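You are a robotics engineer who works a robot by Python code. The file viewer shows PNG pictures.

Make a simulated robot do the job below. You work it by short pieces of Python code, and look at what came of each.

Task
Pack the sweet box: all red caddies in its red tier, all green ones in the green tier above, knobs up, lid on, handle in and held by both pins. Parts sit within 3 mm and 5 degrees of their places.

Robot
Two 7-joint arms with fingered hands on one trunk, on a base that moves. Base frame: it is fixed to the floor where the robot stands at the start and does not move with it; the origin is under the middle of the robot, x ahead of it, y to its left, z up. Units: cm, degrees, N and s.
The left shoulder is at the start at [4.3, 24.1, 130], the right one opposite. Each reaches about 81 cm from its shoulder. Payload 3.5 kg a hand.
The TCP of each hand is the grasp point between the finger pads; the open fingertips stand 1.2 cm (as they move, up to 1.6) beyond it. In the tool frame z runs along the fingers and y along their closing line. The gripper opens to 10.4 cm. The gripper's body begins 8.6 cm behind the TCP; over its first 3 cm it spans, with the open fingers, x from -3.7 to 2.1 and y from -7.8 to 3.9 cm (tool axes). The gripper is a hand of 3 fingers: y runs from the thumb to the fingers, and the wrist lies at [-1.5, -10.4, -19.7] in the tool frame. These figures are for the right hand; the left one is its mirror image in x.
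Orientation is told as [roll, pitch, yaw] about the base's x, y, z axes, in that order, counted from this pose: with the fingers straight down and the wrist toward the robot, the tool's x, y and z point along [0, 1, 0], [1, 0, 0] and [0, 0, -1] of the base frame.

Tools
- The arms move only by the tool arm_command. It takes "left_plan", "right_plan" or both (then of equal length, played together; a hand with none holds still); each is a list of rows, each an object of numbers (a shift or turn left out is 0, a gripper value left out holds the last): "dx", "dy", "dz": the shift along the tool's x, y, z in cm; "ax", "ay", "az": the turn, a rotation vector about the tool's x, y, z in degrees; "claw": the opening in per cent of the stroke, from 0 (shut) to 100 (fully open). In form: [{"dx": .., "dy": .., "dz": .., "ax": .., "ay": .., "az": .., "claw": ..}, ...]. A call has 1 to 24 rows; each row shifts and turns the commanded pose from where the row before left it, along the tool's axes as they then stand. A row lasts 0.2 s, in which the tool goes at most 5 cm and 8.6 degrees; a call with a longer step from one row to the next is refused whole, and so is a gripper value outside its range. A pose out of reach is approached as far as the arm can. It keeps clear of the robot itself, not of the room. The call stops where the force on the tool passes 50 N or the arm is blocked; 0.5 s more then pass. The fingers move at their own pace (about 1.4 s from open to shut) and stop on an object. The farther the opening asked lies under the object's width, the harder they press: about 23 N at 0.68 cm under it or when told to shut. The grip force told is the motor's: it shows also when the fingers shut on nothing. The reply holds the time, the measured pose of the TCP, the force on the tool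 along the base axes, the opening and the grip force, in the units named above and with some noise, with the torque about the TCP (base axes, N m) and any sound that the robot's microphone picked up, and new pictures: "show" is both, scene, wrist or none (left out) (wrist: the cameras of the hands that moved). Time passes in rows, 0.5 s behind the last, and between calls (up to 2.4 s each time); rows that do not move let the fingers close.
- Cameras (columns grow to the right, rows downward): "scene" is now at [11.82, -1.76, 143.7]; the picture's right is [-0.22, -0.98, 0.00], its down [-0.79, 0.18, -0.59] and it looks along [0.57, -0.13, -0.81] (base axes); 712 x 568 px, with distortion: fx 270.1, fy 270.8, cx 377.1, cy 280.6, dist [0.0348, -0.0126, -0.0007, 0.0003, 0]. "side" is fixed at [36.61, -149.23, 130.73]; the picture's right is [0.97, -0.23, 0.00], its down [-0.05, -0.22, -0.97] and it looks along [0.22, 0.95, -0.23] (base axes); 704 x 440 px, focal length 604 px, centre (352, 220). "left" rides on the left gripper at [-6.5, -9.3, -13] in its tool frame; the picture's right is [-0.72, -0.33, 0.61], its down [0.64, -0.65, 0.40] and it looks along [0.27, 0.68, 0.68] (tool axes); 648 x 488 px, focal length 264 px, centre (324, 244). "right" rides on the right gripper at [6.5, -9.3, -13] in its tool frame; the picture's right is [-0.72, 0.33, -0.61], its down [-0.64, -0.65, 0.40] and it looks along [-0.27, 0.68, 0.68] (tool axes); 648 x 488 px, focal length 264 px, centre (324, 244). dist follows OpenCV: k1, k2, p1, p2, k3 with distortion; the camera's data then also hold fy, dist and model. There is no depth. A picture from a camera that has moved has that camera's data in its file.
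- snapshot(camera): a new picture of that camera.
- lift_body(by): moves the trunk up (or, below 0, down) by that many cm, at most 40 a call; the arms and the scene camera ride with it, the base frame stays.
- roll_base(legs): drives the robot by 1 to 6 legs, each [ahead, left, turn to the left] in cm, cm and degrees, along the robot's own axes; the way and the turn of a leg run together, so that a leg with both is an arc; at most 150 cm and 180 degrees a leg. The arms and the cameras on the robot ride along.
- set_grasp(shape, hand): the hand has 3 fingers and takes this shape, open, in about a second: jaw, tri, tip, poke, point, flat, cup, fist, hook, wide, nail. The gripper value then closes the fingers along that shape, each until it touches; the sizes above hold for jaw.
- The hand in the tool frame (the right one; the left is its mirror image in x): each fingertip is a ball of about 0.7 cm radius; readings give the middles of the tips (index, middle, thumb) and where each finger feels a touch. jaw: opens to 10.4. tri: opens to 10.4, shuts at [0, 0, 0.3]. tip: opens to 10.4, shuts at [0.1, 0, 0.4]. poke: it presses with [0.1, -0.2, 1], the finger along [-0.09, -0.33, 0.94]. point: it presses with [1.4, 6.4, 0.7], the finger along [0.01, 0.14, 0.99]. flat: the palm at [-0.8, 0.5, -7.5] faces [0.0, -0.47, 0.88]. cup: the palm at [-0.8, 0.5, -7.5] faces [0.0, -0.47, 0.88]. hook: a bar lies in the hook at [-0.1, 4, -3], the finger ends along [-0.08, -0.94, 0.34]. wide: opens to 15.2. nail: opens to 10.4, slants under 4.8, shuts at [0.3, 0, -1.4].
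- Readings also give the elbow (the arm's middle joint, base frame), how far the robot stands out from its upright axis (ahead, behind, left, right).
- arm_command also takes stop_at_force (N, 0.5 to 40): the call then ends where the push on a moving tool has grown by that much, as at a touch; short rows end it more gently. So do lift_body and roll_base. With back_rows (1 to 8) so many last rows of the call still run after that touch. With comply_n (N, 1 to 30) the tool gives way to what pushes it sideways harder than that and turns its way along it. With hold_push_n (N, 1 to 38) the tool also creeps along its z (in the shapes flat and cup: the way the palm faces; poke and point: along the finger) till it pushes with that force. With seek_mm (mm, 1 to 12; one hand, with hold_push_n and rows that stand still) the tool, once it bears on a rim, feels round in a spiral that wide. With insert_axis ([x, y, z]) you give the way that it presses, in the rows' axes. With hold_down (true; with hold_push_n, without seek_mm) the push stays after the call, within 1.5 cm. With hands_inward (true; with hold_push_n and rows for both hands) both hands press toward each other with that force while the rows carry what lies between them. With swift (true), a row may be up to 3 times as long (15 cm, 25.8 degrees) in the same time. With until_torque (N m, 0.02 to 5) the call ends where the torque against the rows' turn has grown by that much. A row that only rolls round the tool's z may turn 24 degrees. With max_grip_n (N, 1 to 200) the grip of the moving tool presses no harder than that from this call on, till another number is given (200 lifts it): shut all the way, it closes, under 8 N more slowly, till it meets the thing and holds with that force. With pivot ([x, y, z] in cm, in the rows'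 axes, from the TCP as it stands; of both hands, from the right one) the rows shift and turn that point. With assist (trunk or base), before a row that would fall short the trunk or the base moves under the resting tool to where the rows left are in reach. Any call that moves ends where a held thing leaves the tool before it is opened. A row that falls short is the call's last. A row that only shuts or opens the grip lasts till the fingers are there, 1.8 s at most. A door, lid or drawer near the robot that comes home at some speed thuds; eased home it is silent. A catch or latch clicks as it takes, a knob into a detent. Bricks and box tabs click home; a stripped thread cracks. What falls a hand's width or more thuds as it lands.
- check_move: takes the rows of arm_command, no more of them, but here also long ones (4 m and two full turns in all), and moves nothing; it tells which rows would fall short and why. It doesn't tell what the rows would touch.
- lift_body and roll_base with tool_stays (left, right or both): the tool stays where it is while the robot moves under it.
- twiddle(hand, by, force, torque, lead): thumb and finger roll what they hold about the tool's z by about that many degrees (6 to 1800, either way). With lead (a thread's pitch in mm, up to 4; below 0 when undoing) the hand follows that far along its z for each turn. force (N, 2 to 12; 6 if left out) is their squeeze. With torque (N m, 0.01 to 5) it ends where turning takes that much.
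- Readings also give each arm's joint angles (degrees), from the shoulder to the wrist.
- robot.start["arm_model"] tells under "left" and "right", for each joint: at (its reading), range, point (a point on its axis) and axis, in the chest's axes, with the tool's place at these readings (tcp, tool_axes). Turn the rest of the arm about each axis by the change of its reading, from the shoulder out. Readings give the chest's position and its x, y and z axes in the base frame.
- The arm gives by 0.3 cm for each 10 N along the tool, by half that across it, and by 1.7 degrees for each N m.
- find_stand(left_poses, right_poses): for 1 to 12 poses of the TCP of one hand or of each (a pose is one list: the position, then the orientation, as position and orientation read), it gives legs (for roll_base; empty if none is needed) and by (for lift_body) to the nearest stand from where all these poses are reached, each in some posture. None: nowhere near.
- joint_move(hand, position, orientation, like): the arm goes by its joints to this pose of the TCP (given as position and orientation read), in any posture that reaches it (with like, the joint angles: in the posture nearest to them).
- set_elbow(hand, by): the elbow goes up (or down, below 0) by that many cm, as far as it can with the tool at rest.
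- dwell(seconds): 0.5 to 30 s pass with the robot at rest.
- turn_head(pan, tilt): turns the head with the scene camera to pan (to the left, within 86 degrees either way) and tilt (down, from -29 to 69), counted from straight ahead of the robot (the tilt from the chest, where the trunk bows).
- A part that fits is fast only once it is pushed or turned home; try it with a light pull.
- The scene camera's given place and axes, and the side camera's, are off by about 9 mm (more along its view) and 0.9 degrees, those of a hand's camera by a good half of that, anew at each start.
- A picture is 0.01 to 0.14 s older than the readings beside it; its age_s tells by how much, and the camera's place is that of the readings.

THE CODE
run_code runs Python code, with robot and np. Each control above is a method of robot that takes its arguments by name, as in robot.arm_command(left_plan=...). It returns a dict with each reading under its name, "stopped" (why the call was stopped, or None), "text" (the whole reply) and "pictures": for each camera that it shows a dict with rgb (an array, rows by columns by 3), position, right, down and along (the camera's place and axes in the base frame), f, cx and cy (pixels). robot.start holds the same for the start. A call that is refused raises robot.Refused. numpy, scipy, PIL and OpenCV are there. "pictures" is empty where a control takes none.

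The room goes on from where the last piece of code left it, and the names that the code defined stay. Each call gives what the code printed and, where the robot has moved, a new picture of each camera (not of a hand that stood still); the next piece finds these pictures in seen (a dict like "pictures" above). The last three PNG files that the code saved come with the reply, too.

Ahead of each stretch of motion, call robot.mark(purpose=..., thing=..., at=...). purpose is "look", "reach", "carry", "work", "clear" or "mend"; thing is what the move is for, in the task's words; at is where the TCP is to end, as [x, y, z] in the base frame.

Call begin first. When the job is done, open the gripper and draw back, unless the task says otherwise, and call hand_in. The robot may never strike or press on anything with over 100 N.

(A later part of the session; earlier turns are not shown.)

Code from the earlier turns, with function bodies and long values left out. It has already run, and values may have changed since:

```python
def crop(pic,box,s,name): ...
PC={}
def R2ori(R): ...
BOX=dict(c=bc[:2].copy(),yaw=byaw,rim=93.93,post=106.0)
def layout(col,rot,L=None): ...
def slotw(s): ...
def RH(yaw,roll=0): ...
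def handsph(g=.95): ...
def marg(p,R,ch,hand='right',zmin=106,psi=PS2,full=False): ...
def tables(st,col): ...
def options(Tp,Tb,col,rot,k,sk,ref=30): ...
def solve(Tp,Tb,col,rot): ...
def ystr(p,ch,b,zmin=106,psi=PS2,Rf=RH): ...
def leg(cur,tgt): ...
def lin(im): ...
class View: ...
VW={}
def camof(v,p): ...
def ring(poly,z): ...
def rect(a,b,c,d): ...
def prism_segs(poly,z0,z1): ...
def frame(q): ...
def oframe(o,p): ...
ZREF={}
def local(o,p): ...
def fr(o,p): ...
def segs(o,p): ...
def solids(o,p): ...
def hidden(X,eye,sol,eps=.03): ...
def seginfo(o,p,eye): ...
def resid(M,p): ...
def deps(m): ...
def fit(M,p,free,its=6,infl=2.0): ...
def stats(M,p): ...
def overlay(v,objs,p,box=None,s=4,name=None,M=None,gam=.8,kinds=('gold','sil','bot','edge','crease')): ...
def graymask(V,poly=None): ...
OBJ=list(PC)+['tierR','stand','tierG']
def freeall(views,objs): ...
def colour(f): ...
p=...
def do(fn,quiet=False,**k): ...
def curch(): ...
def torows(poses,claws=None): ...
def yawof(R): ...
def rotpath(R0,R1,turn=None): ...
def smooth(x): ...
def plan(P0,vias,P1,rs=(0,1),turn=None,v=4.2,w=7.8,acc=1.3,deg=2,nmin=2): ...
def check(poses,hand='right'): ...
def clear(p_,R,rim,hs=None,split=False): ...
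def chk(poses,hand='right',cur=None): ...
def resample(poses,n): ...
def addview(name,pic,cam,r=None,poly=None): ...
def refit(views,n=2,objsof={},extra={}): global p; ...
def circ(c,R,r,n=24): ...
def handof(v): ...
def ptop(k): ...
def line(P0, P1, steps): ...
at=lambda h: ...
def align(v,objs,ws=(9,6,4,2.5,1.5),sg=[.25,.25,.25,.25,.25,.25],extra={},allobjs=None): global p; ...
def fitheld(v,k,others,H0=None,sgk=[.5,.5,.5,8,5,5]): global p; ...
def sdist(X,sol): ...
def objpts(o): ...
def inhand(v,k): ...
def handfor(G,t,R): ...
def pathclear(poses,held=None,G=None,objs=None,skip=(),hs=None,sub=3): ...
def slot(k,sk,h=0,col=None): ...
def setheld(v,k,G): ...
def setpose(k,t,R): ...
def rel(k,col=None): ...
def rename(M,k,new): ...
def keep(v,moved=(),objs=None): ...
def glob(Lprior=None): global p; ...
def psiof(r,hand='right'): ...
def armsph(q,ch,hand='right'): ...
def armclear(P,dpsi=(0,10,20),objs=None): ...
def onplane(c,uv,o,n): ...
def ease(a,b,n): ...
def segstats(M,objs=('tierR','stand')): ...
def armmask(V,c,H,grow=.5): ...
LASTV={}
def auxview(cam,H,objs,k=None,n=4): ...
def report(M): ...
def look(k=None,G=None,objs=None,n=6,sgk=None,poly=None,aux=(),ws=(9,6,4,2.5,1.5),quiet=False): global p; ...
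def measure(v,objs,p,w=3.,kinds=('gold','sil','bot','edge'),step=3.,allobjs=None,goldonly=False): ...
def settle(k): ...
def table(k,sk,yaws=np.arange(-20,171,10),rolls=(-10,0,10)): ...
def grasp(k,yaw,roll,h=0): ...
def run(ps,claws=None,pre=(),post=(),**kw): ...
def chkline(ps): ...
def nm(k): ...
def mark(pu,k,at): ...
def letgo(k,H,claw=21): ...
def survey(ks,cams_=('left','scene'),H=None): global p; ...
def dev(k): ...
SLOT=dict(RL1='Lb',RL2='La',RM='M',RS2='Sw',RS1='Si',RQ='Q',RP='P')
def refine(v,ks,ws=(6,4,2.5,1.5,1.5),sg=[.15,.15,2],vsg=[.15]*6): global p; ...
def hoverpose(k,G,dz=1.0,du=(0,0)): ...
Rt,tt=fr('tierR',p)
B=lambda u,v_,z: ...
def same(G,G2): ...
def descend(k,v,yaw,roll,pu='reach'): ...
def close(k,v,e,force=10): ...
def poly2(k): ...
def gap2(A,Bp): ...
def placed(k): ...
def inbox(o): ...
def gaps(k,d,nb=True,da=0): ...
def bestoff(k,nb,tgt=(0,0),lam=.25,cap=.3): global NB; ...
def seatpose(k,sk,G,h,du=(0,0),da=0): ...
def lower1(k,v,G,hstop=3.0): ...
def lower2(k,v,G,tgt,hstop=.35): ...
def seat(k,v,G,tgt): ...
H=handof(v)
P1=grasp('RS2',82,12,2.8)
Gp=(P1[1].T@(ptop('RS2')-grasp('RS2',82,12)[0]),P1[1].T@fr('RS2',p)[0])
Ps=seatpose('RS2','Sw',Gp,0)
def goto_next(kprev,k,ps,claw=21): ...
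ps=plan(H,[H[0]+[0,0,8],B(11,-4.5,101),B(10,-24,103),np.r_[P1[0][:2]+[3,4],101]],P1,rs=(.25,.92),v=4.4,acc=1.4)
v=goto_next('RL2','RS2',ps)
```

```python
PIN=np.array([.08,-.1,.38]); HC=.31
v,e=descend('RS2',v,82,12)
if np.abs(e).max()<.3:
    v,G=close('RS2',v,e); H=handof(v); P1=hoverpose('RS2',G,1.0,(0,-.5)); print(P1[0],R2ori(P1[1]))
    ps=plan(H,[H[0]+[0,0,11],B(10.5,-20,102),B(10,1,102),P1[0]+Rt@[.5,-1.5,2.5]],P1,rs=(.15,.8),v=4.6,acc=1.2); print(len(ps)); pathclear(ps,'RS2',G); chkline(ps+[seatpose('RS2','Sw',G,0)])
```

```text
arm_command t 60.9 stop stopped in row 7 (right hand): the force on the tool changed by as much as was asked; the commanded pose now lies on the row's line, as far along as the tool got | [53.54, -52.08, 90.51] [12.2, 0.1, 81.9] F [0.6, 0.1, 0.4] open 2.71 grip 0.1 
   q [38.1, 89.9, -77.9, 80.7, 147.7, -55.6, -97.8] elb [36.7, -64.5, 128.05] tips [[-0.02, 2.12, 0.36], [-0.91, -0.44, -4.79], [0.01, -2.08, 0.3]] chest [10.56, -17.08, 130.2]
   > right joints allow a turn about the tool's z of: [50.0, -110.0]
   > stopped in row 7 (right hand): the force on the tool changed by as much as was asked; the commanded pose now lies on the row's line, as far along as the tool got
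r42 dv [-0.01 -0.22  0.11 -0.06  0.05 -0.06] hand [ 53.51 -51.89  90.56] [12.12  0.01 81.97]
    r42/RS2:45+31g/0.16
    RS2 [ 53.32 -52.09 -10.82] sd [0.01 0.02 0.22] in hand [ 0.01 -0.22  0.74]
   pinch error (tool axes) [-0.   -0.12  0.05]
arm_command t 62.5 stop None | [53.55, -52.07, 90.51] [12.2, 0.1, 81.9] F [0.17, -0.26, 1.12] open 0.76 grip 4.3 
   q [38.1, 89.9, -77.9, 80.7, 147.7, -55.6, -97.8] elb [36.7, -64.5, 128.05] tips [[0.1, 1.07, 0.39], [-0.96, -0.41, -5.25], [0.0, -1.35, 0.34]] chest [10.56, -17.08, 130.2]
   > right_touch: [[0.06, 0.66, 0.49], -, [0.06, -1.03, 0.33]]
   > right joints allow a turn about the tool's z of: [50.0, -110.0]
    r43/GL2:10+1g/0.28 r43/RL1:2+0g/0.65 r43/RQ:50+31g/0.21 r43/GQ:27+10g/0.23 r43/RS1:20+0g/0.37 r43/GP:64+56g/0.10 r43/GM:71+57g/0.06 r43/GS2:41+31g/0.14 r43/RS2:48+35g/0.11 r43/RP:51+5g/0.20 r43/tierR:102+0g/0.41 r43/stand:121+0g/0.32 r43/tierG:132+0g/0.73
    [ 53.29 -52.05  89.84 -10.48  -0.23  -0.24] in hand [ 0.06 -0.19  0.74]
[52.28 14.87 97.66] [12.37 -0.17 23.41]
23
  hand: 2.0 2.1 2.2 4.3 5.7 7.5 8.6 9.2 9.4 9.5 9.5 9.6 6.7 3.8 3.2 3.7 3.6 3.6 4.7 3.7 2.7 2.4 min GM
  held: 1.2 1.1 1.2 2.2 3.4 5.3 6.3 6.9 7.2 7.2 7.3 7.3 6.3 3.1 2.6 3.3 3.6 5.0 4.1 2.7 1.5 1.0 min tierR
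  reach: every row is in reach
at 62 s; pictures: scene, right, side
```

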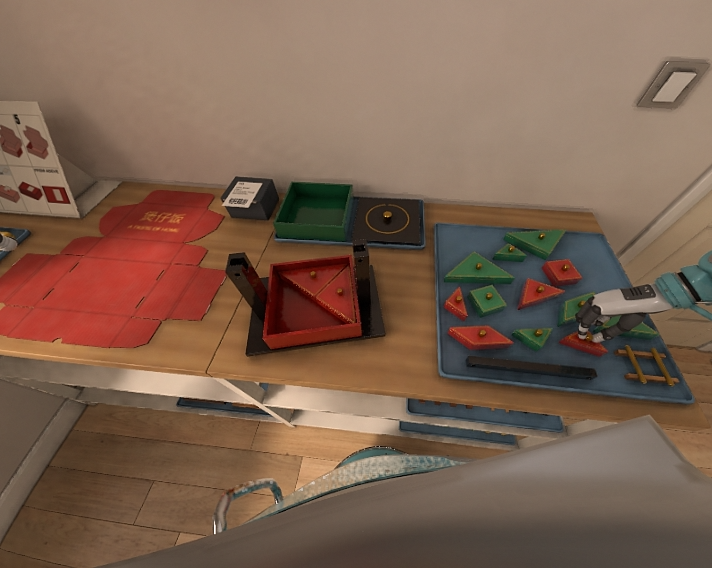

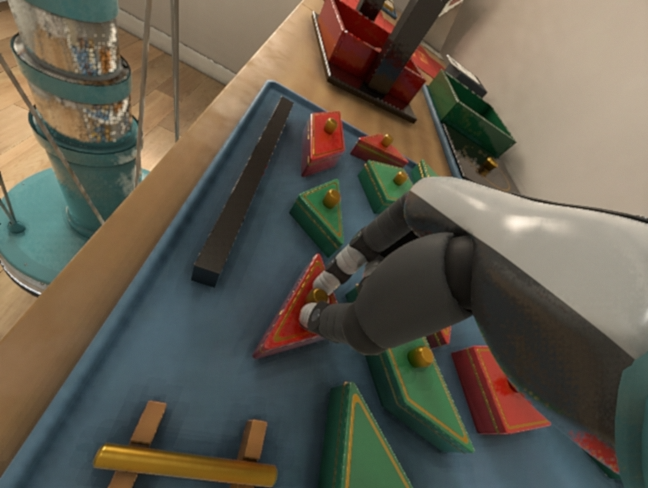

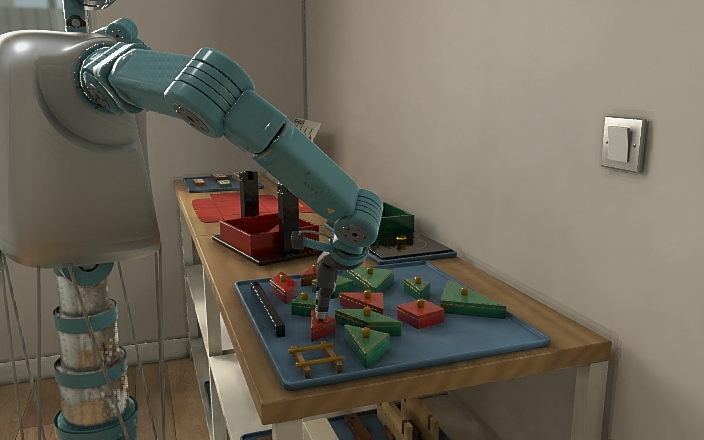

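```python
mark('carry','RS2',P1[0])
r=run(plan(H,[],(H[0]+[0,0,4.8],H[1]),acc=1.0))
v=look('RS2',G,sgk=[.06,.06,.08,3,3,3],quiet=True); G2=inhand(v,'RS2')
if same(G,G2):
    G=G2; H=handof(v); P1=hoverpose('RS2',G,1.0,(0,-.5))
    ps=plan(H,[H[0]+[2,3,6],B(11.5,-20,102),B(10.5,1,102),P1[0]+Rt@[.5,-1.5,2.5]],P1,rs=(.05,.8),v=4.6,acc=1.2); print(len(ps)); pathclear(ps,'RS2',G)
    r=run(ps); v=look('RS2',G,aux=('left',)); print(dev('RS2')); G=inhand(v,'RS2')
    overlay(v,OBJ,p,(0,0,480,488),2.6,'a.png');
```

```text
arm_command t 63.9 stop None | [53.77, -52.03, 95.26] [12.1, 0.2, 81.9] F [0.2, -0.3, 0.4] open 0.76 grip 4.7 
   q [40.0, 96.1, -74.5, 86.8, 145.4, -58.4, -92.4] elb [35.38, -65.48, 130.93] tips [[0.1, 1.07, 0.39], [-0.83, -0.44, -5.47], [0.02, -1.56, 0.3]] chest [10.57, -17.09, 130.2]
   > right_touch: [[0.2, 0.5, 0.4], -, [0.01, -1.04, 0.42]]
   > right joints allow a turn about the tool's z of: [100.0, -120.0]
r44 dv [ 0.07 -0.15  0.08 -0.11  0.04 -0.01] hand [ 53.61 -51.96  95.37] [11.98  0.08 82.  ]
    r44/RS2:53+34g/0.10
    RS2 [ 53.36 -52.15  94.64 -10.51  -1.06   1.1 ] sd [0.02 0.03 0.07 0.24 0.77 0.47] in hand [ 0.06 -0.22  0.76]
   change in hand: 0.03 cm 1.6 deg
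22
  hand: 4.5 5.0 5.1 6.3 7.6 8.5 9.0 9.3 9.4 9.4 9.5 7.2 4.3 3.8 4.4 3.9 3.9 4.7 3.7 2.7 2.4 min stand
  held: 2.2 2.7 2.9 3.9 5.2 6.1 6.7 6.9 7.1 7.1 7.2 6.8 3.6 3.4 4.1 4.3 4.9 4.1 2.7 1.5 1.0 min tierR
arm_command t 68.5 stop None | [52.28, 14.99, 97.56] [11.0, -1.3, 23.6] F [-0.3, 0.1, -0.9] open 0.99 grip 4.5 
   q [69.4, -4.0, -83.4, 69.7, 28.7, -70.4, 83.8] elb [45.15, -21.95, 118.17] tips [[0.1, 1.07, 0.39], [-0.89, -0.29, -5.73], [0.1, -1.35, 0.3]] chest [10.55, -16.89, 130.12]
   > right_touch: [[-0.01, 0.5, 0.32], -, [0.13, -0.97, 0.35]]
   > right joints allow a turn about the tool's z of: [40.0, -50.0]
r45 dv [-0.06  0.09  0.08 -0.08 -0.11 -0.12] hand [52.19 14.92 97.62] [10.94 -1.33 23.67]
    r45/RL1:86+57g/0.14 r45/RL2:37+41g/0.19 r45/tierR:225+0g/0.45 r45/stand:248+0g/0.29 r45/tierG:89+0g/0.35
    r45/RS2:72+34g/0.15 lx46/RS2:7+1g/0.20
    RS2 [ 51.96  15.05  96.93 -70.2    1.22   0.57] sd [0.02 0.01 0.05 0.21 0.32 0.61] in hand [ 0.08 -0.18  0.71]
[-0.03 -0.43 -1.18  5.72  1.34  0.09]
at 69 s; pictures: scene, right, side, a.png
```

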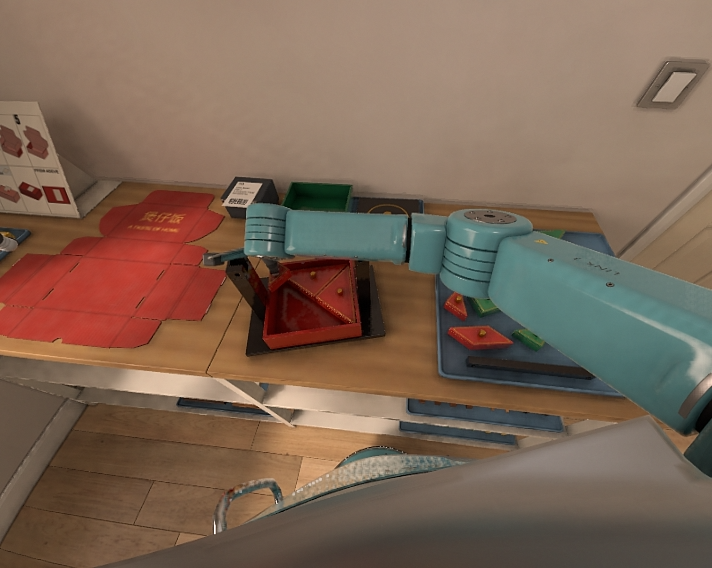

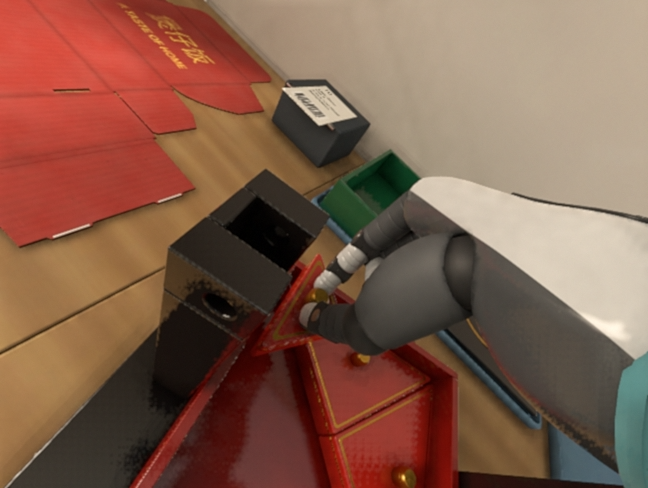

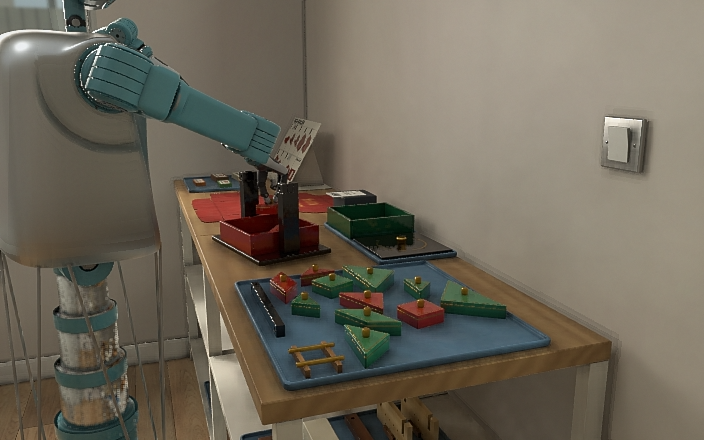

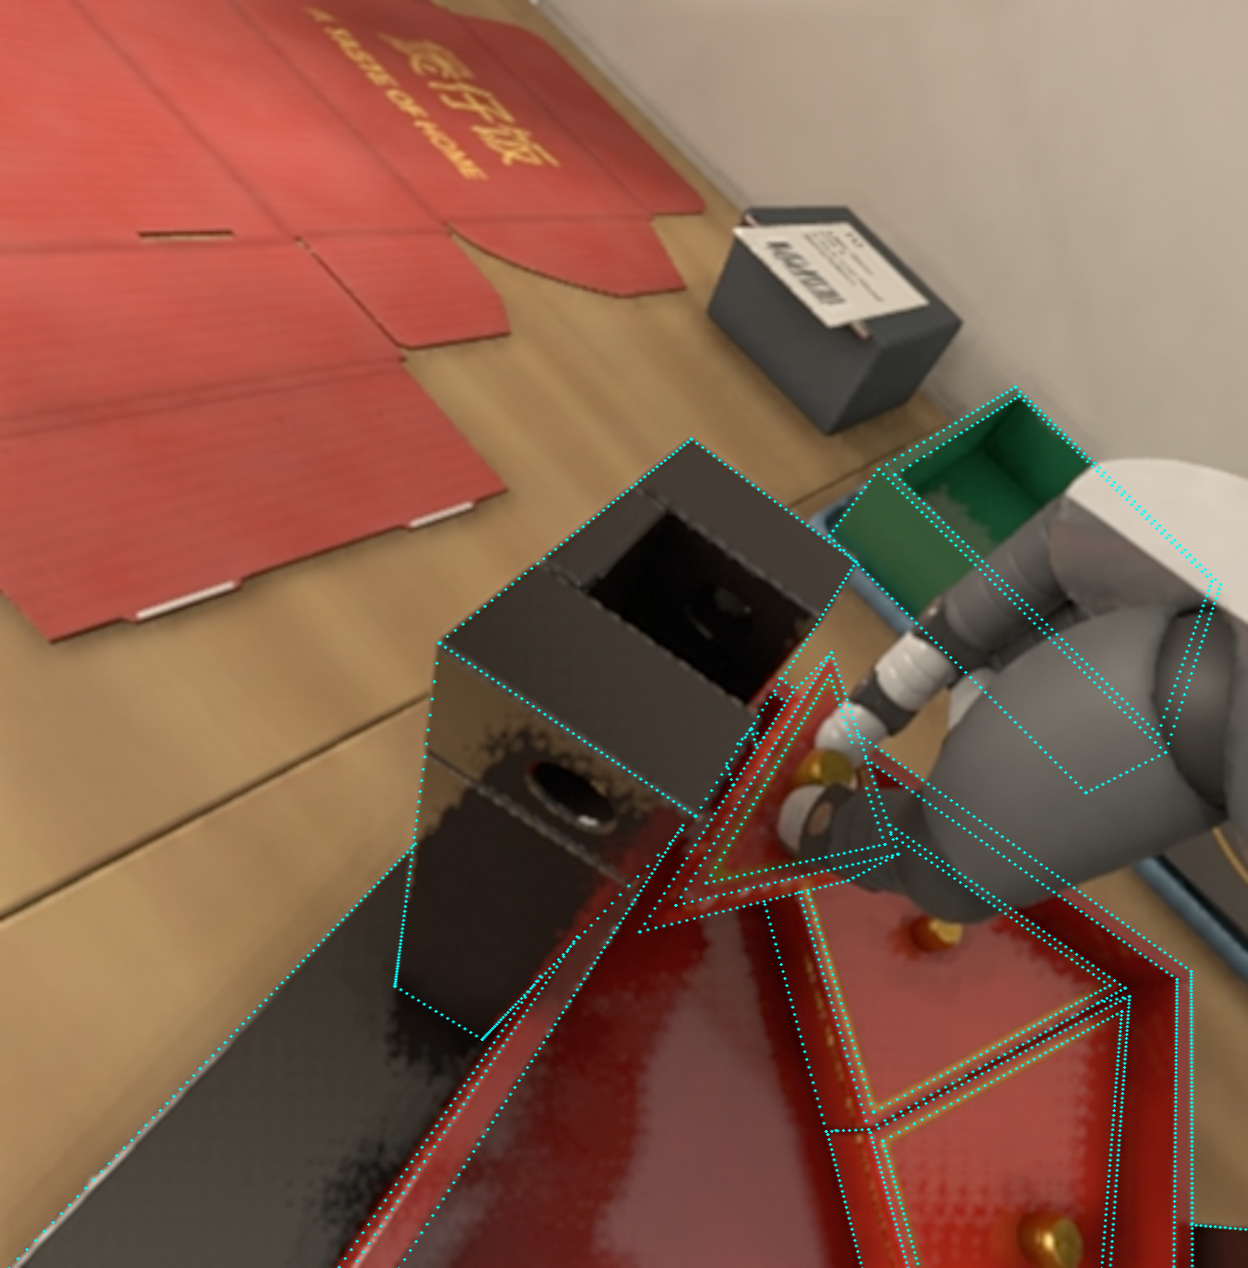

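```python
VPOST=[v]
ps=lower1('RS2',v,G); print(clear(*seatpose('RS2','Sw',G,0),BOX['rim'],split=True))
r=run(ps,stop_at_force=3); v=look('RS2',G,aux=('left',)); print(dev('RS2')); G=inhand(v,'RS2'); VPOST.append(v)
overlay(v,OBJ,p,(0,0,480,488),2.2,'a.png'); crop(VW[LASTV['left']].pic,(380,40,620,260),4,'b.png');
```

```text
offset [ 0.   -0.18] {'w': 0.31}
   offset [-0.22 -0.18] {'w': 0.31, 'RL1': 0.3}
  hand: 2.3 2.2 2.1 2.1 1.5 0.9 0.9 min tierR
  held: 0.8 0.5 0.4 0.3 0.3 0.3 0.3 min tierR
  arm: psi -72 elbz 116 m16 clear 2.5; psi -57 elbz 113 m15 clear 2.8
(np.float64(0.945534203501726), np.float64(0.6629099099866398))
arm_command t 70.4 stop None | [52.0, 15.03, 94.69] [9.9, -1.0, 24.8] F [-0.8, 0.9, -0.2] open 1.0 grip 4.1 
   q [69.5, -5.4, -88.2, 65.7, 30.0, -66.2, 84.9] elb [44.79, -21.73, 117.69] tips [[0.1, 1.07, 0.39], [-0.89, -0.29, -5.73], [0.1, -1.35, 0.3]] chest [10.59, -17.1, 130.11]
   > right_touch: [[0.18, 0.49, 0.36], -, [0.06, -0.93, 0.24]]
   > right joints allow a turn about the tool's z of: [30.0, -50.0]
r47 dv [ 0.08  0.07  0.05  0.   -0.02 -0.13] hand [51.95 15.06 94.81] [ 9.82 -1.07 24.8 ]
    r47/RL1:92+55g/0.13 r47/RL2:38+40g/0.22 r47/tierR:220+0g/0.54 r47/stand:269+0g/0.56 r47/tierG:44+0g/0.52
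    r47/RS2:41+21g/0.10 lx48/RS2:6+1g/0.16
    RS2 [ 51.72  15.18  94.14 -69.22  -0.18  -0.01] sd [0.03 0.02 0.05 0.44 0.43 0.79] in hand [ 0.08 -0.18  0.69]
[-0.21 -0.22 -0.2   2.93 -0.17  0.05]
at 70 s; pictures: scene, right, side, a.png, b.png
```

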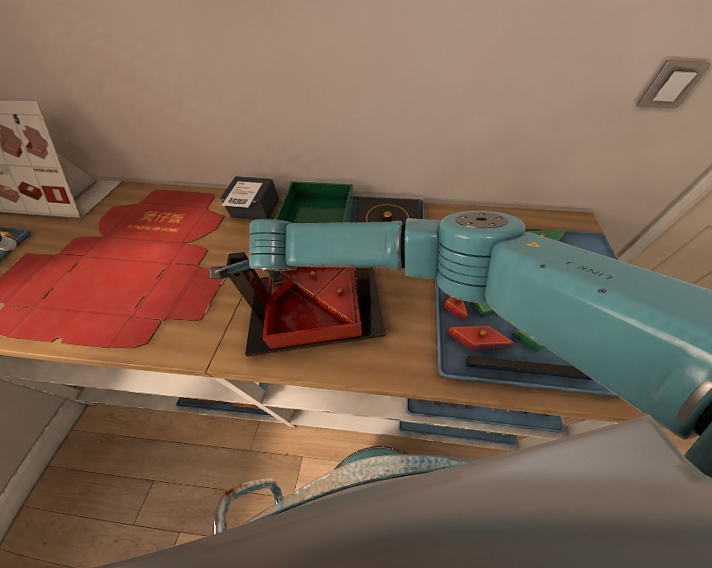

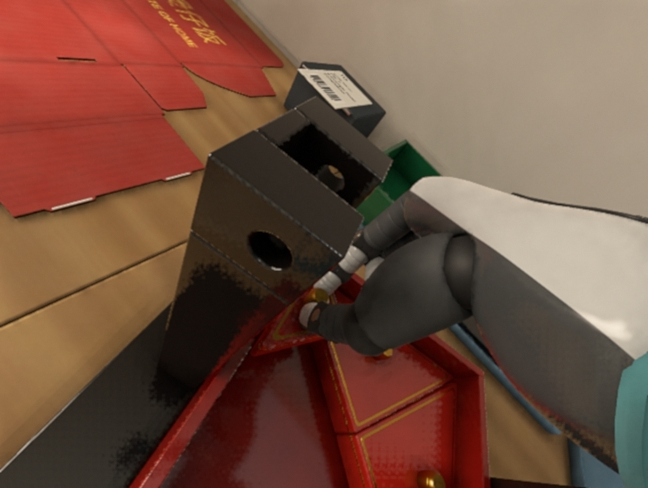

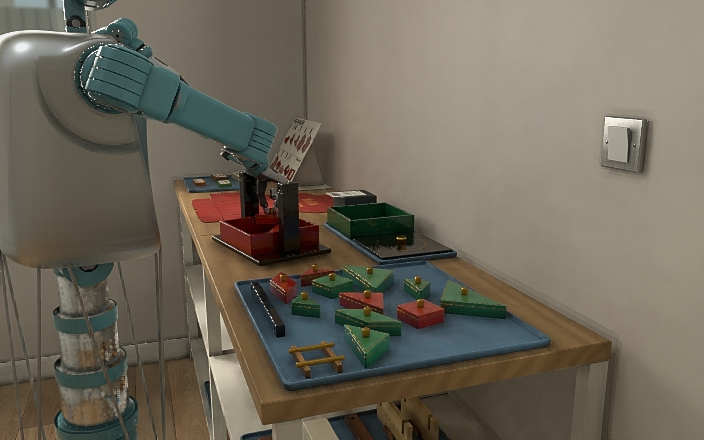

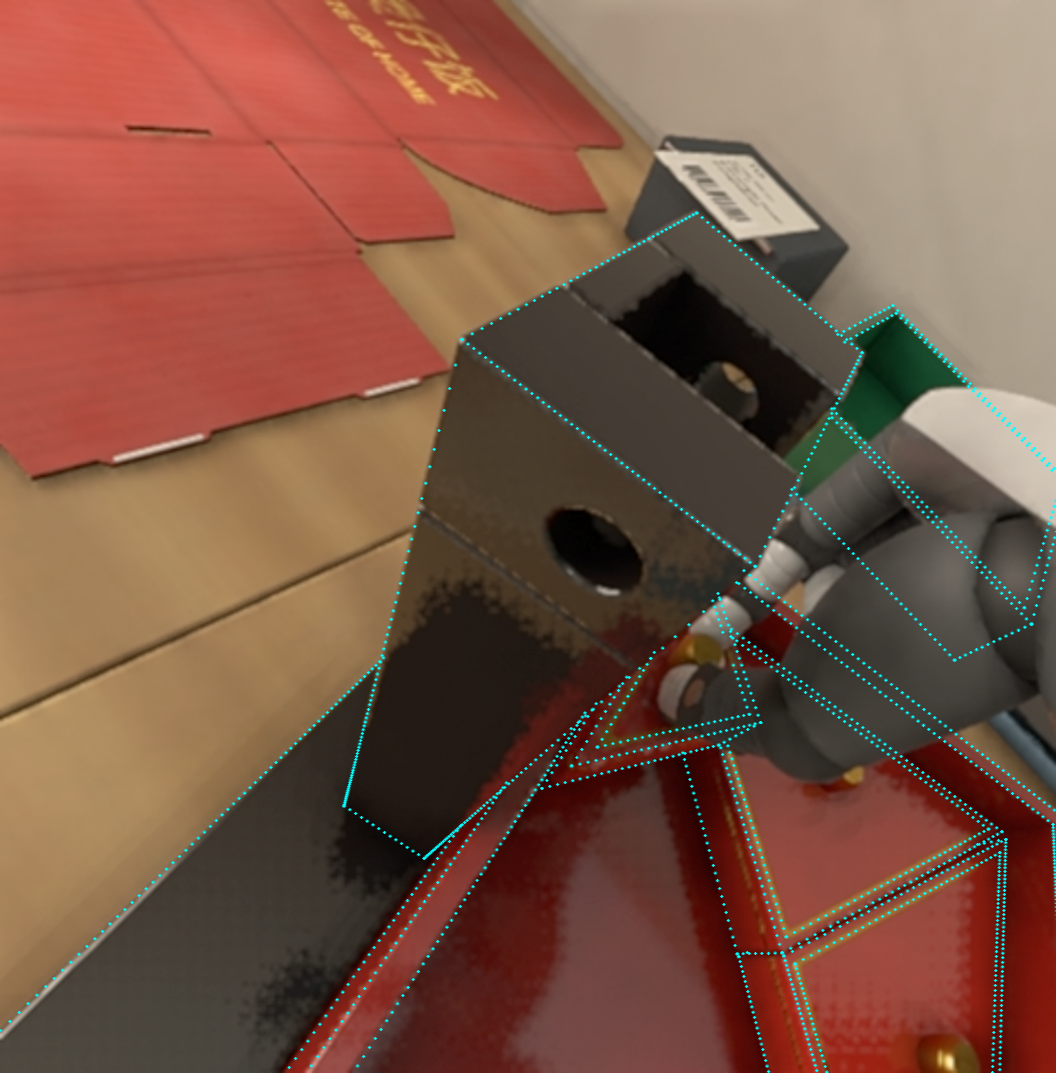

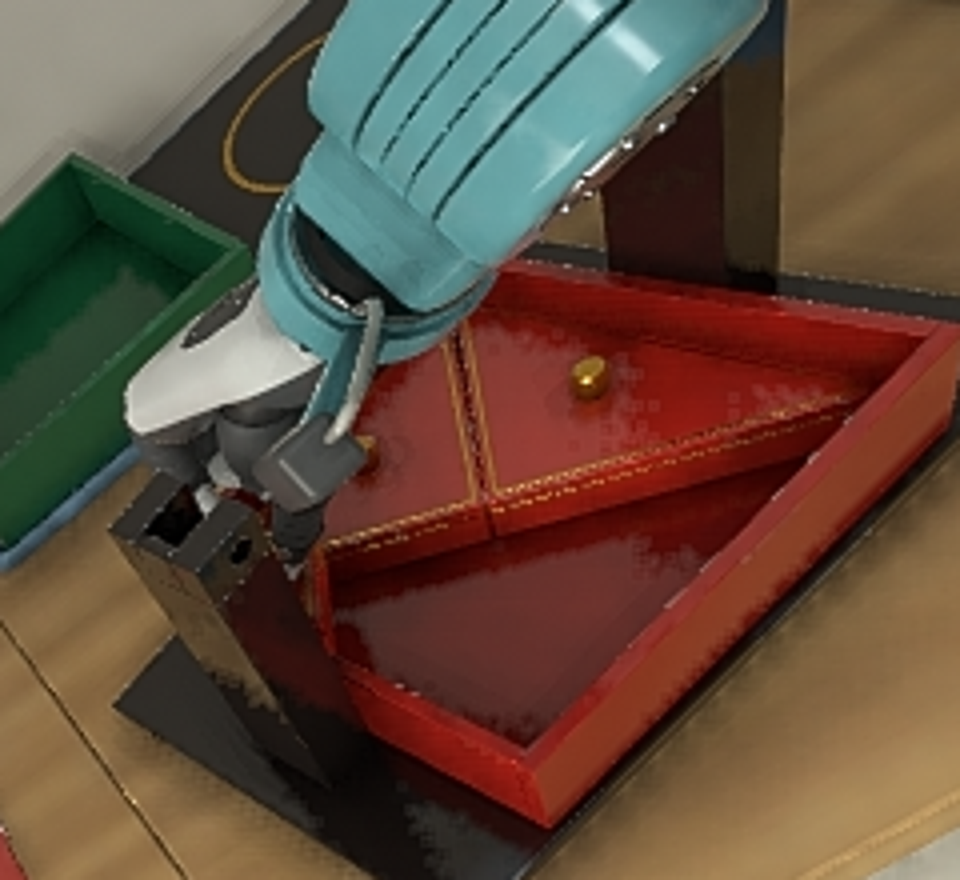

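```python
tgt=(0.02,0.03)
r=run(lower2('RS2',v,G,tgt),stop_at_force=3); v=look('RS2',G,aux=('left',)); print(dev('RS2')); G=inhand(v,'RS2'); VPOST.append(v)
if not r['stopped']: v=seat('RS2',v,G,tgt)
overlay(v,OBJ,p,(100,20,500,488),2.6,'a.png');
```

```text
offset [-0.22 -0.18] {'w': 0.31, 'RL1': 0.3}
arm_command t 72.1 stop None | [51.97, 15.27, 91.98] [9.9, -1.0, 24.8] F [-0.9, 0.2, -0.6] open 1.0 grip 4.1 
   q [67.0, -7.2, -89.1, 60.6, 28.0, -62.4, 84.6] elb [43.65, -21.21, 116.68] tips [[0.1, 1.07, 0.39], [-0.89, -0.29, -5.73], [0.1, -1.35, 0.3]] chest [10.59, -17.1, 130.11]
   > right_touch: [[0.07, 0.49, 0.28], -, [0.14, -0.96, 0.34]]
   > right joints allow a turn about the tool's z of: [30.0, -50.0]
r49 dv [ 0.01  0.01 -0.05 -0.15 -0.18 -0.07] hand [52.02 15.34 92.28] [ 9.91 -0.9  24.91]
    r49/RL1:96+59g/0.15 r49/RL2:37+39g/0.27 r49/tierR:193+0g/0.53 r49/stand:233+0g/0.33 r49/tierG:1+0g/0.15
    r49/RS2:24+11g/0.06 lx50/RS2:3+0g/0.13
    RS2 [ 51.78  15.46  91.61 -68.91  -0.09   0.  ] sd [0.03 0.02 0.06 0.68 1.03 1.95] in hand [ 0.09 -0.18  0.69]
[-0.05  0.02  0.12  0.39 -0.09  0.03]
arm_command t 73.5 stop stopped in row 5 (right hand): the force on the tool changed by as much as was asked; the commanded pose now lies on the row's line, as far along as the tool got | [52.12, 15.36, 91.74] [9.8, -1.0, 24.8] F [0.4, 0.3, 1.2] open 0.99 grip 4.6 
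   q [66.7, -7.6, -89.0, 59.5, 27.9, -61.8, 84.3] elb [43.42, -21.12, 116.56] tips [[0.1, 1.07, 0.39], [-0.89, -0.29, -5.73], [0.1, -1.35, 0.3]] chest [10.59, -17.1, 130.11]
   > right_touch: [[0.08, 0.51, 0.36], -, [-0.01, -1.02, 0.4]]
   > right joints allow a turn about the tool's z of: [30.0, -50.0]
   > stopped in row 5 (right hand): the force on the tool changed by as much as was asked; the commanded pose now lies on the row's line, as far along as the tool got
r51 dv [ 0.07 -0.06  0.   -0.01 -0.06 -0.1 ] hand [52.13 15.43 91.96] [ 9.83 -0.96 24.83]
    r51/RS2:25+10g/0.07 lx52/RS2:2+0g/0.42
    RS2 [ 51.88  15.55  91.25 -68.89   0.06   0.52] sd [0.04 0.02 0.07 0.7  0.9  1.59] in hand [ 0.09 -0.19  0.74]
   dev [0.07 0.07 0.13 0.03 0.24 0.46]
at 74 s; pictures: scene, right, side, a.png
```

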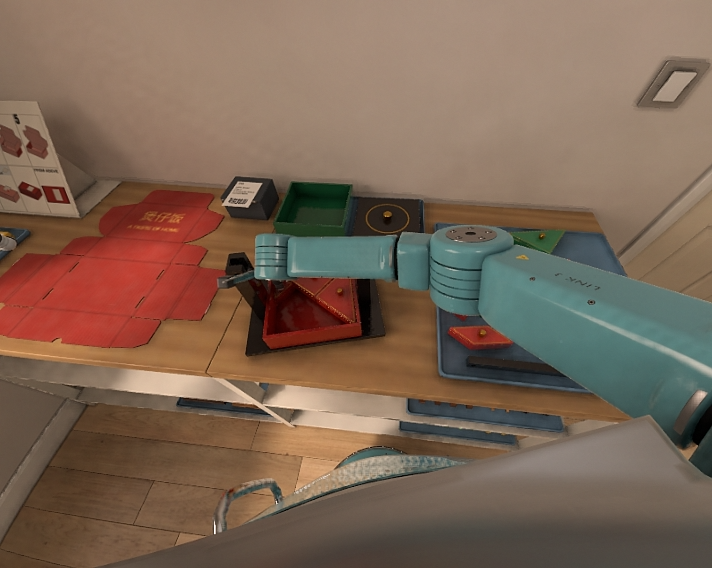

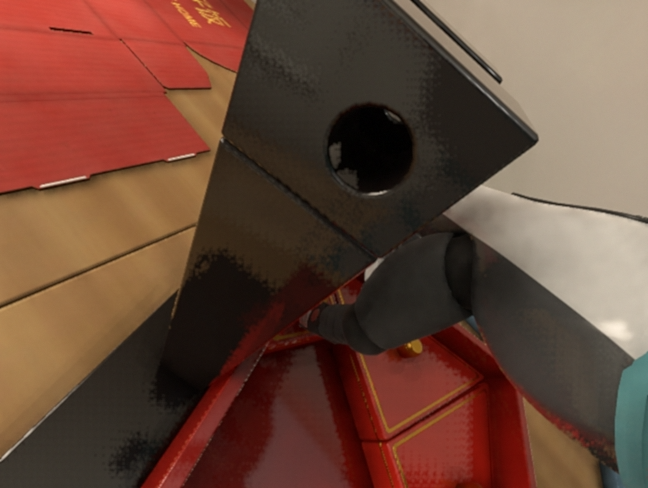

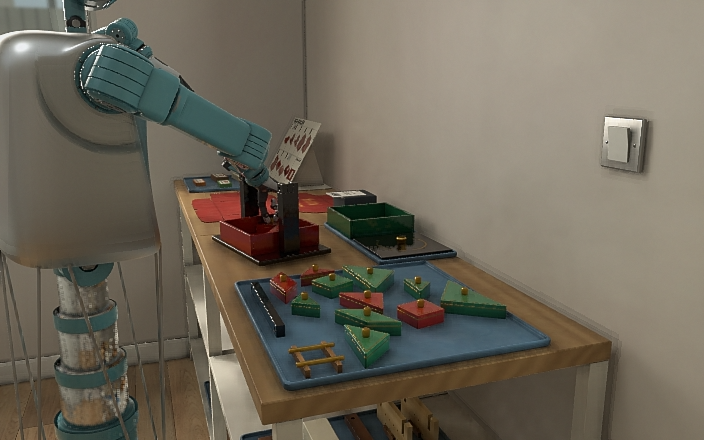

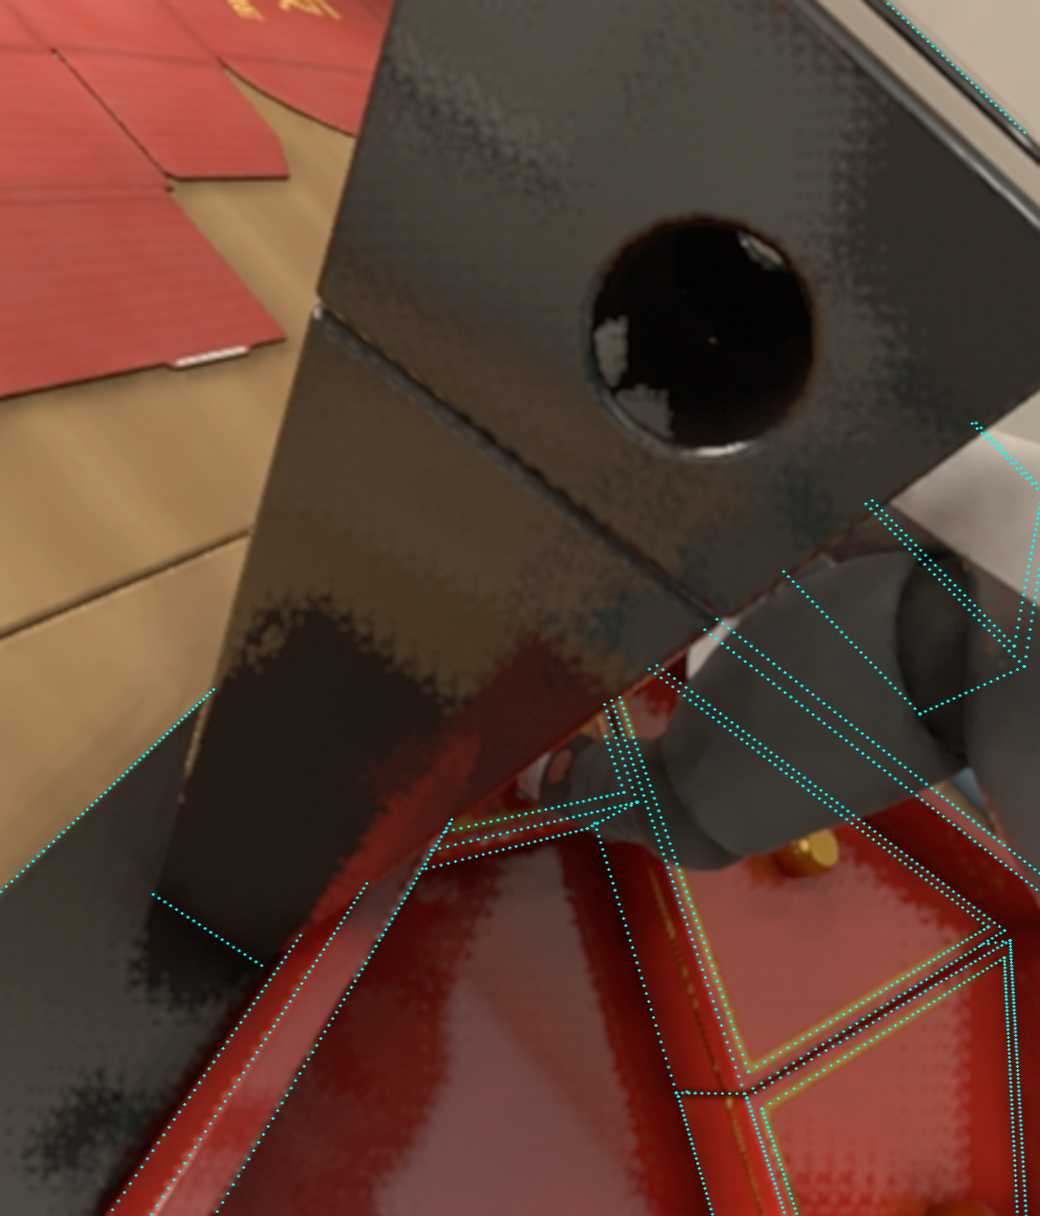

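```python
VPOST.append(v); settle('RS2'); H=handof(v)
def tryplan(k,yaw,roll,out,back,rs=(.25,.92),show=True):
    P1=grasp(k,yaw,roll,2.8); Pg=grasp(k,yaw,roll)
    ps=plan(H,out+[np.r_[P1[0][:2]+(out[-1][:2]-P1[0][:2])*.15,101]],P1,rs=rs,v=4.4,acc=1.4,turn=yaw-yawof(H[1])); print(len(ps)); pathclear(ps,skip=(k,PREV)); chkline(ps)
    Gp=(Pg[1].T@(ptop(k)-Pg[0]),Pg[1].T@fr(k,p)[0]); Ps=seatpose(k,SLOT[k],Gp,0); Ph=seatpose(k,SLOT[k],Gp,5.7); rim=fr('tier'+k[0],p)[1][2]
    print('  place',Ps[0],R2ori(Ps[1]),np.round(clear(*Ps,rim,split=True),2))
    pc=plan(Pg,[Pg[0]+[0,0,11]]+back+[Ph[0]+[0,0,2.5]],Ph,rs=(.15,.85),v=4.6,acc=1.2); print(len(pc)); pathclear(pc,k,Gp)
    ii=lambda ps,n:[ps[i] for i in np.linspace(0,len(ps)-1,n+1).round().astype(int)[1:]]
    print('  all:',chk(ii(ps,10)+[Pg]+ii(pc,11)+[Ps],cur=H)); return ps
PREV='RS2'
psA=tryplan('RM',-63,5,[H[0]+[0,0,7],B(10,2,102),B(11,-20,103)],[B(10.5,-20,102),B(7,0,102)])
psB=tryplan('RM',24,0,[H[0]+[0,0,7],B(10,2,102),B(11,-20,103)],[B(10.5,-20,103),B(7,0,103)])
```

```text
22
  hand: 0.3 0.4 0.8 2.7 4.9 3.8 3.7 3.9 3.5 3.4 5.5 7.9 8.2 8.0 9.0 8.4 7.1 5.4 4.5 3.0 2.5 min RL1
  reach: every row is in reach
  place [42.7  10.33 91.9 ] [ 5.    0.   62.87] [1.56 0.54]
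27
  hand: 2.1 2.3 2.5 4.5 5.9 7.9 8.9 9.3 8.2 7.7 7.7 7.7 7.7 5.8 3.7 2.6 2.7 2.5 1.9 1.9 3.7 4.1 2.5 1.4 0.9 0.9 min stand
  held: 1.0 1.0 0.8 2.3 3.7 5.7 6.7 7.1 7.2 7.3 7.3 7.3 6.6 5.1 3.9 2.9 2.1 1.3 1.2 0.7 1.6 4.3 2.7 1.6 1.2 1.0 min stand
  all: every row is in reach
21
  hand: 0.3 0.4 0.8 2.7 4.8 3.6 3.6 4.0 3.5 3.5 7.4 8.2 9.7 9.3 8.5 7.2 5.9 4.5 3.0 2.4 min RL1
  reach: every row is in reach
  place [42.5  10.41 91.91] [  0.     0.   149.87] [2.26 0.48]
27
  hand: 1.0 1.1 1.9 4.5 6.7 8.1 9.2 9.7 9.9 10.0 10.2 9.1 6.5 4.7 4.7 4.6 4.5 3.8 3.6 3.7 3.7 2.2 0.6 0.6 1.3 1.3 min stand
  held: 1.0 1.0 0.8 2.3 3.8 5.9 7.0 7.5 7.7 7.9 8.0 8.1 6.7 5.2 3.9 3.0 2.1 1.4 1.2 0.9 1.8 4.3 2.7 1.6 1.2 1.0 min GL2
  all: right hand would fall short: row 20 (row 20: the arm is stretched; short by 3.8 cm and 8.0 degrees; another posture of the arm reaches the last pose; with assist the robot looks for a place from which the rows are in reach)
at 74 s; pictures: scene, side
```

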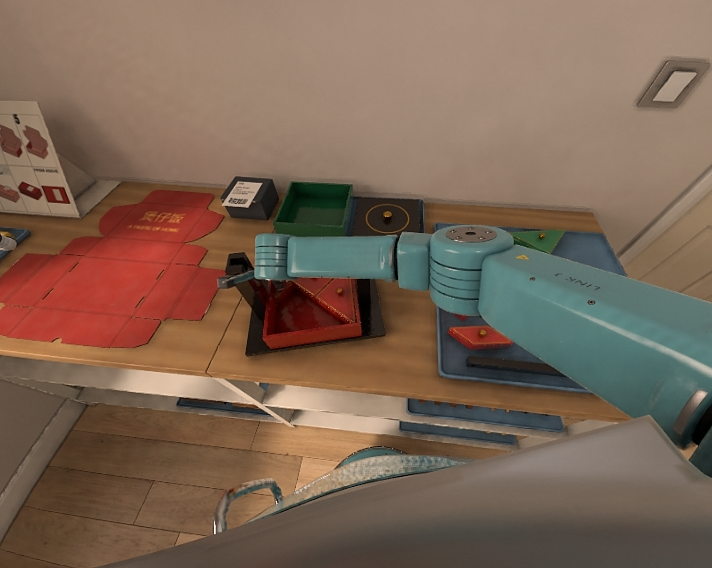

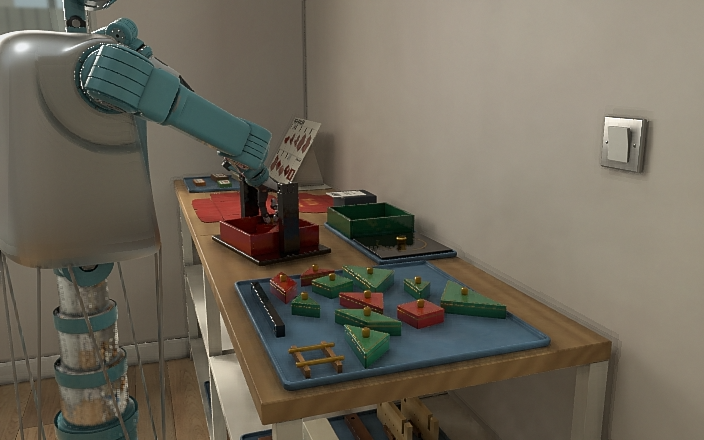

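```python
v=goto_next('RS2','RM',psA)
def aimed(k,v,yaw,roll):
    e=handof(v)[0]-grasp(k,yaw,roll,2.8)[0]; n=sum(len(m['I']) for m in measure(v,[k],p,1.5,allobjs=OBJ)); print('   hover error',e,'samples',n); return np.abs(e).max()<.6 and n>50
def pick(k,v,yaw,roll):
    if not aimed(k,v,yaw,roll): overlay(v,OBJ,p,(0,0,480,488),2,'a.png'); return v,None
    v,e=descend(k,v,yaw,roll)
    if np.abs(e).max()>.33: overlay(v,OBJ,p,(0,0,480,488),2,'a.png'); return v,None
    return close(k,v,e)
v,G=pick('RM',v,-63,5)
```

```text
opened 2.43 [None, None, [-0.5, -2.45, 1.16]]
arm_command t 79.7 stop None | [63.98, -44.43, 93.23] [5.5, 0.0, -63.1] F [0.0, -0.3, -0.1] open 2.71 grip 0.0 
   q [51.4, 71.3, -73.9, 110.0, 37.5, -92.8, 134.1] elb [42.83, -59.32, 122.37] tips [[0.01, 2.03, 0.33], [-0.94, -0.41, -4.72], [0.02, -2.12, 0.28]] chest [10.59, -17.1, 130.1]
   > right joints allow a turn about the tool's z of: [60.0, -90.0]
r53 dv [ 0.07  0.03  0.07 -0.24 -0.13 -0.04] hand [ 63.98 -44.36  93.31] [  5.51   0.23 -63.07]
    r53/GL2:125+136g/0.12 r53/GL1:131+116g/0.13 r53/GS1:98+61g/0.27 r53/RQ:72+37g/0.17 r53/RM:81+65g/0.19 r53/GQ:53+35g/0.13 r53/GP:7+3g/0.11 r53/GS2:31+32g/0.10
    r53/RM:81+65g/0.09
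    RM [ 64.04 -44.2   30.23] sd [0.01 0.01 0.14] in hand [-0.21 -0.1   3.47]
    lx54/RL1:50+23g/0.11 lx54/RL2:69+32g/0.17 lx54/RS2:5+5g/0.19 sx55/RL1:30+0g/0.33 sx55/RL2:43+7g/0.34 sx55/RS2:13+0g/0.30
    RL1 [ 0.   -0.07  0.35 -0.   -0.    0.  ] sd [0.03 0.02 0.33]
    RL2 [ 0.06  0.01 -0.71 -0.   -0.    0.  ] sd [0.02 0.02 0.21]
    RS2 [ 0.07  0.1   0.41 -0.   -0.    0.  ] sd [0.07 0.04 1.16]
   hover error [-0.01 -0.02 -0.01] samples 146
arm_command t 81.7 stop None | [63.95, -44.46, 90.42] [4.9, -0.2, -63.1] F [-0.3, 0.1, 1.0] open 2.71 grip 0.0 
   q [49.1, 68.5, -75.0, 106.1, 35.1, -90.6, 135.0] elb [42.95, -58.45, 120.99] tips [[0.01, 2.03, 0.33], [-0.94, -0.41, -4.72], [0.02, -2.12, 0.28]] chest [10.58, -17.1, 130.1]
   > right_touch: [-, -, [-0.33, -2.3, 1.23]]
   > right joints allow a turn about the tool's z of: [70.0, -90.0]
r56 dv [ 0.14  0.1  -0.01 -0.16 -0.12 -0.11] hand [ 63.98 -44.32  90.54] [  4.92  -0.12 -63.04]
    r56/RM:80+68g/0.11
    RM [ 64.04 -44.2   30.24] sd [0.01 0.01 0.13] in hand [ 0.05 -0.08  0.7 ]
   pinch error (tool axes) [-0.    0.02  0.01]
arm_command t 82.8 stop None | [63.94, -44.45, 90.44] [4.9, -0.1, -63.1] F [-0.19, 0.39, 1.29] open 0.99 grip 10.5 
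   q [49.2, 68.5, -75.0, 106.2, 35.2, -90.6, 134.9] elb [42.6, -58.33, 120.88] tips [[0.13, 1.15, 0.48], [-0.94, -0.41, -4.72], [-0.02, -1.3, 0.32]] chest [10.58, -17.09, 130.09]
   > right_touch: [[0.06, 0.65, 0.42], -, [0.0, -0.86, 0.29]]
   > right joints allow a turn about the tool's z of: [70.0, -90.0]
    r57/GL2:156+143g/0.11 r57/GL1:143+118g/0.14 r57/GS1:101+69g/0.22 r57/RQ:75+36g/0.19 r57/RM:79+70g/0.07 r57/GQ:54+27g/0.28 r57/GP:5+0g/0.06 r57/GS2:31+32g/0.19
    [ 64.07 -44.25  89.85  30.31   0.14  -0.11] in hand [0.06 0.   0.73]
at 83 s; pictures: scene, right, side
```

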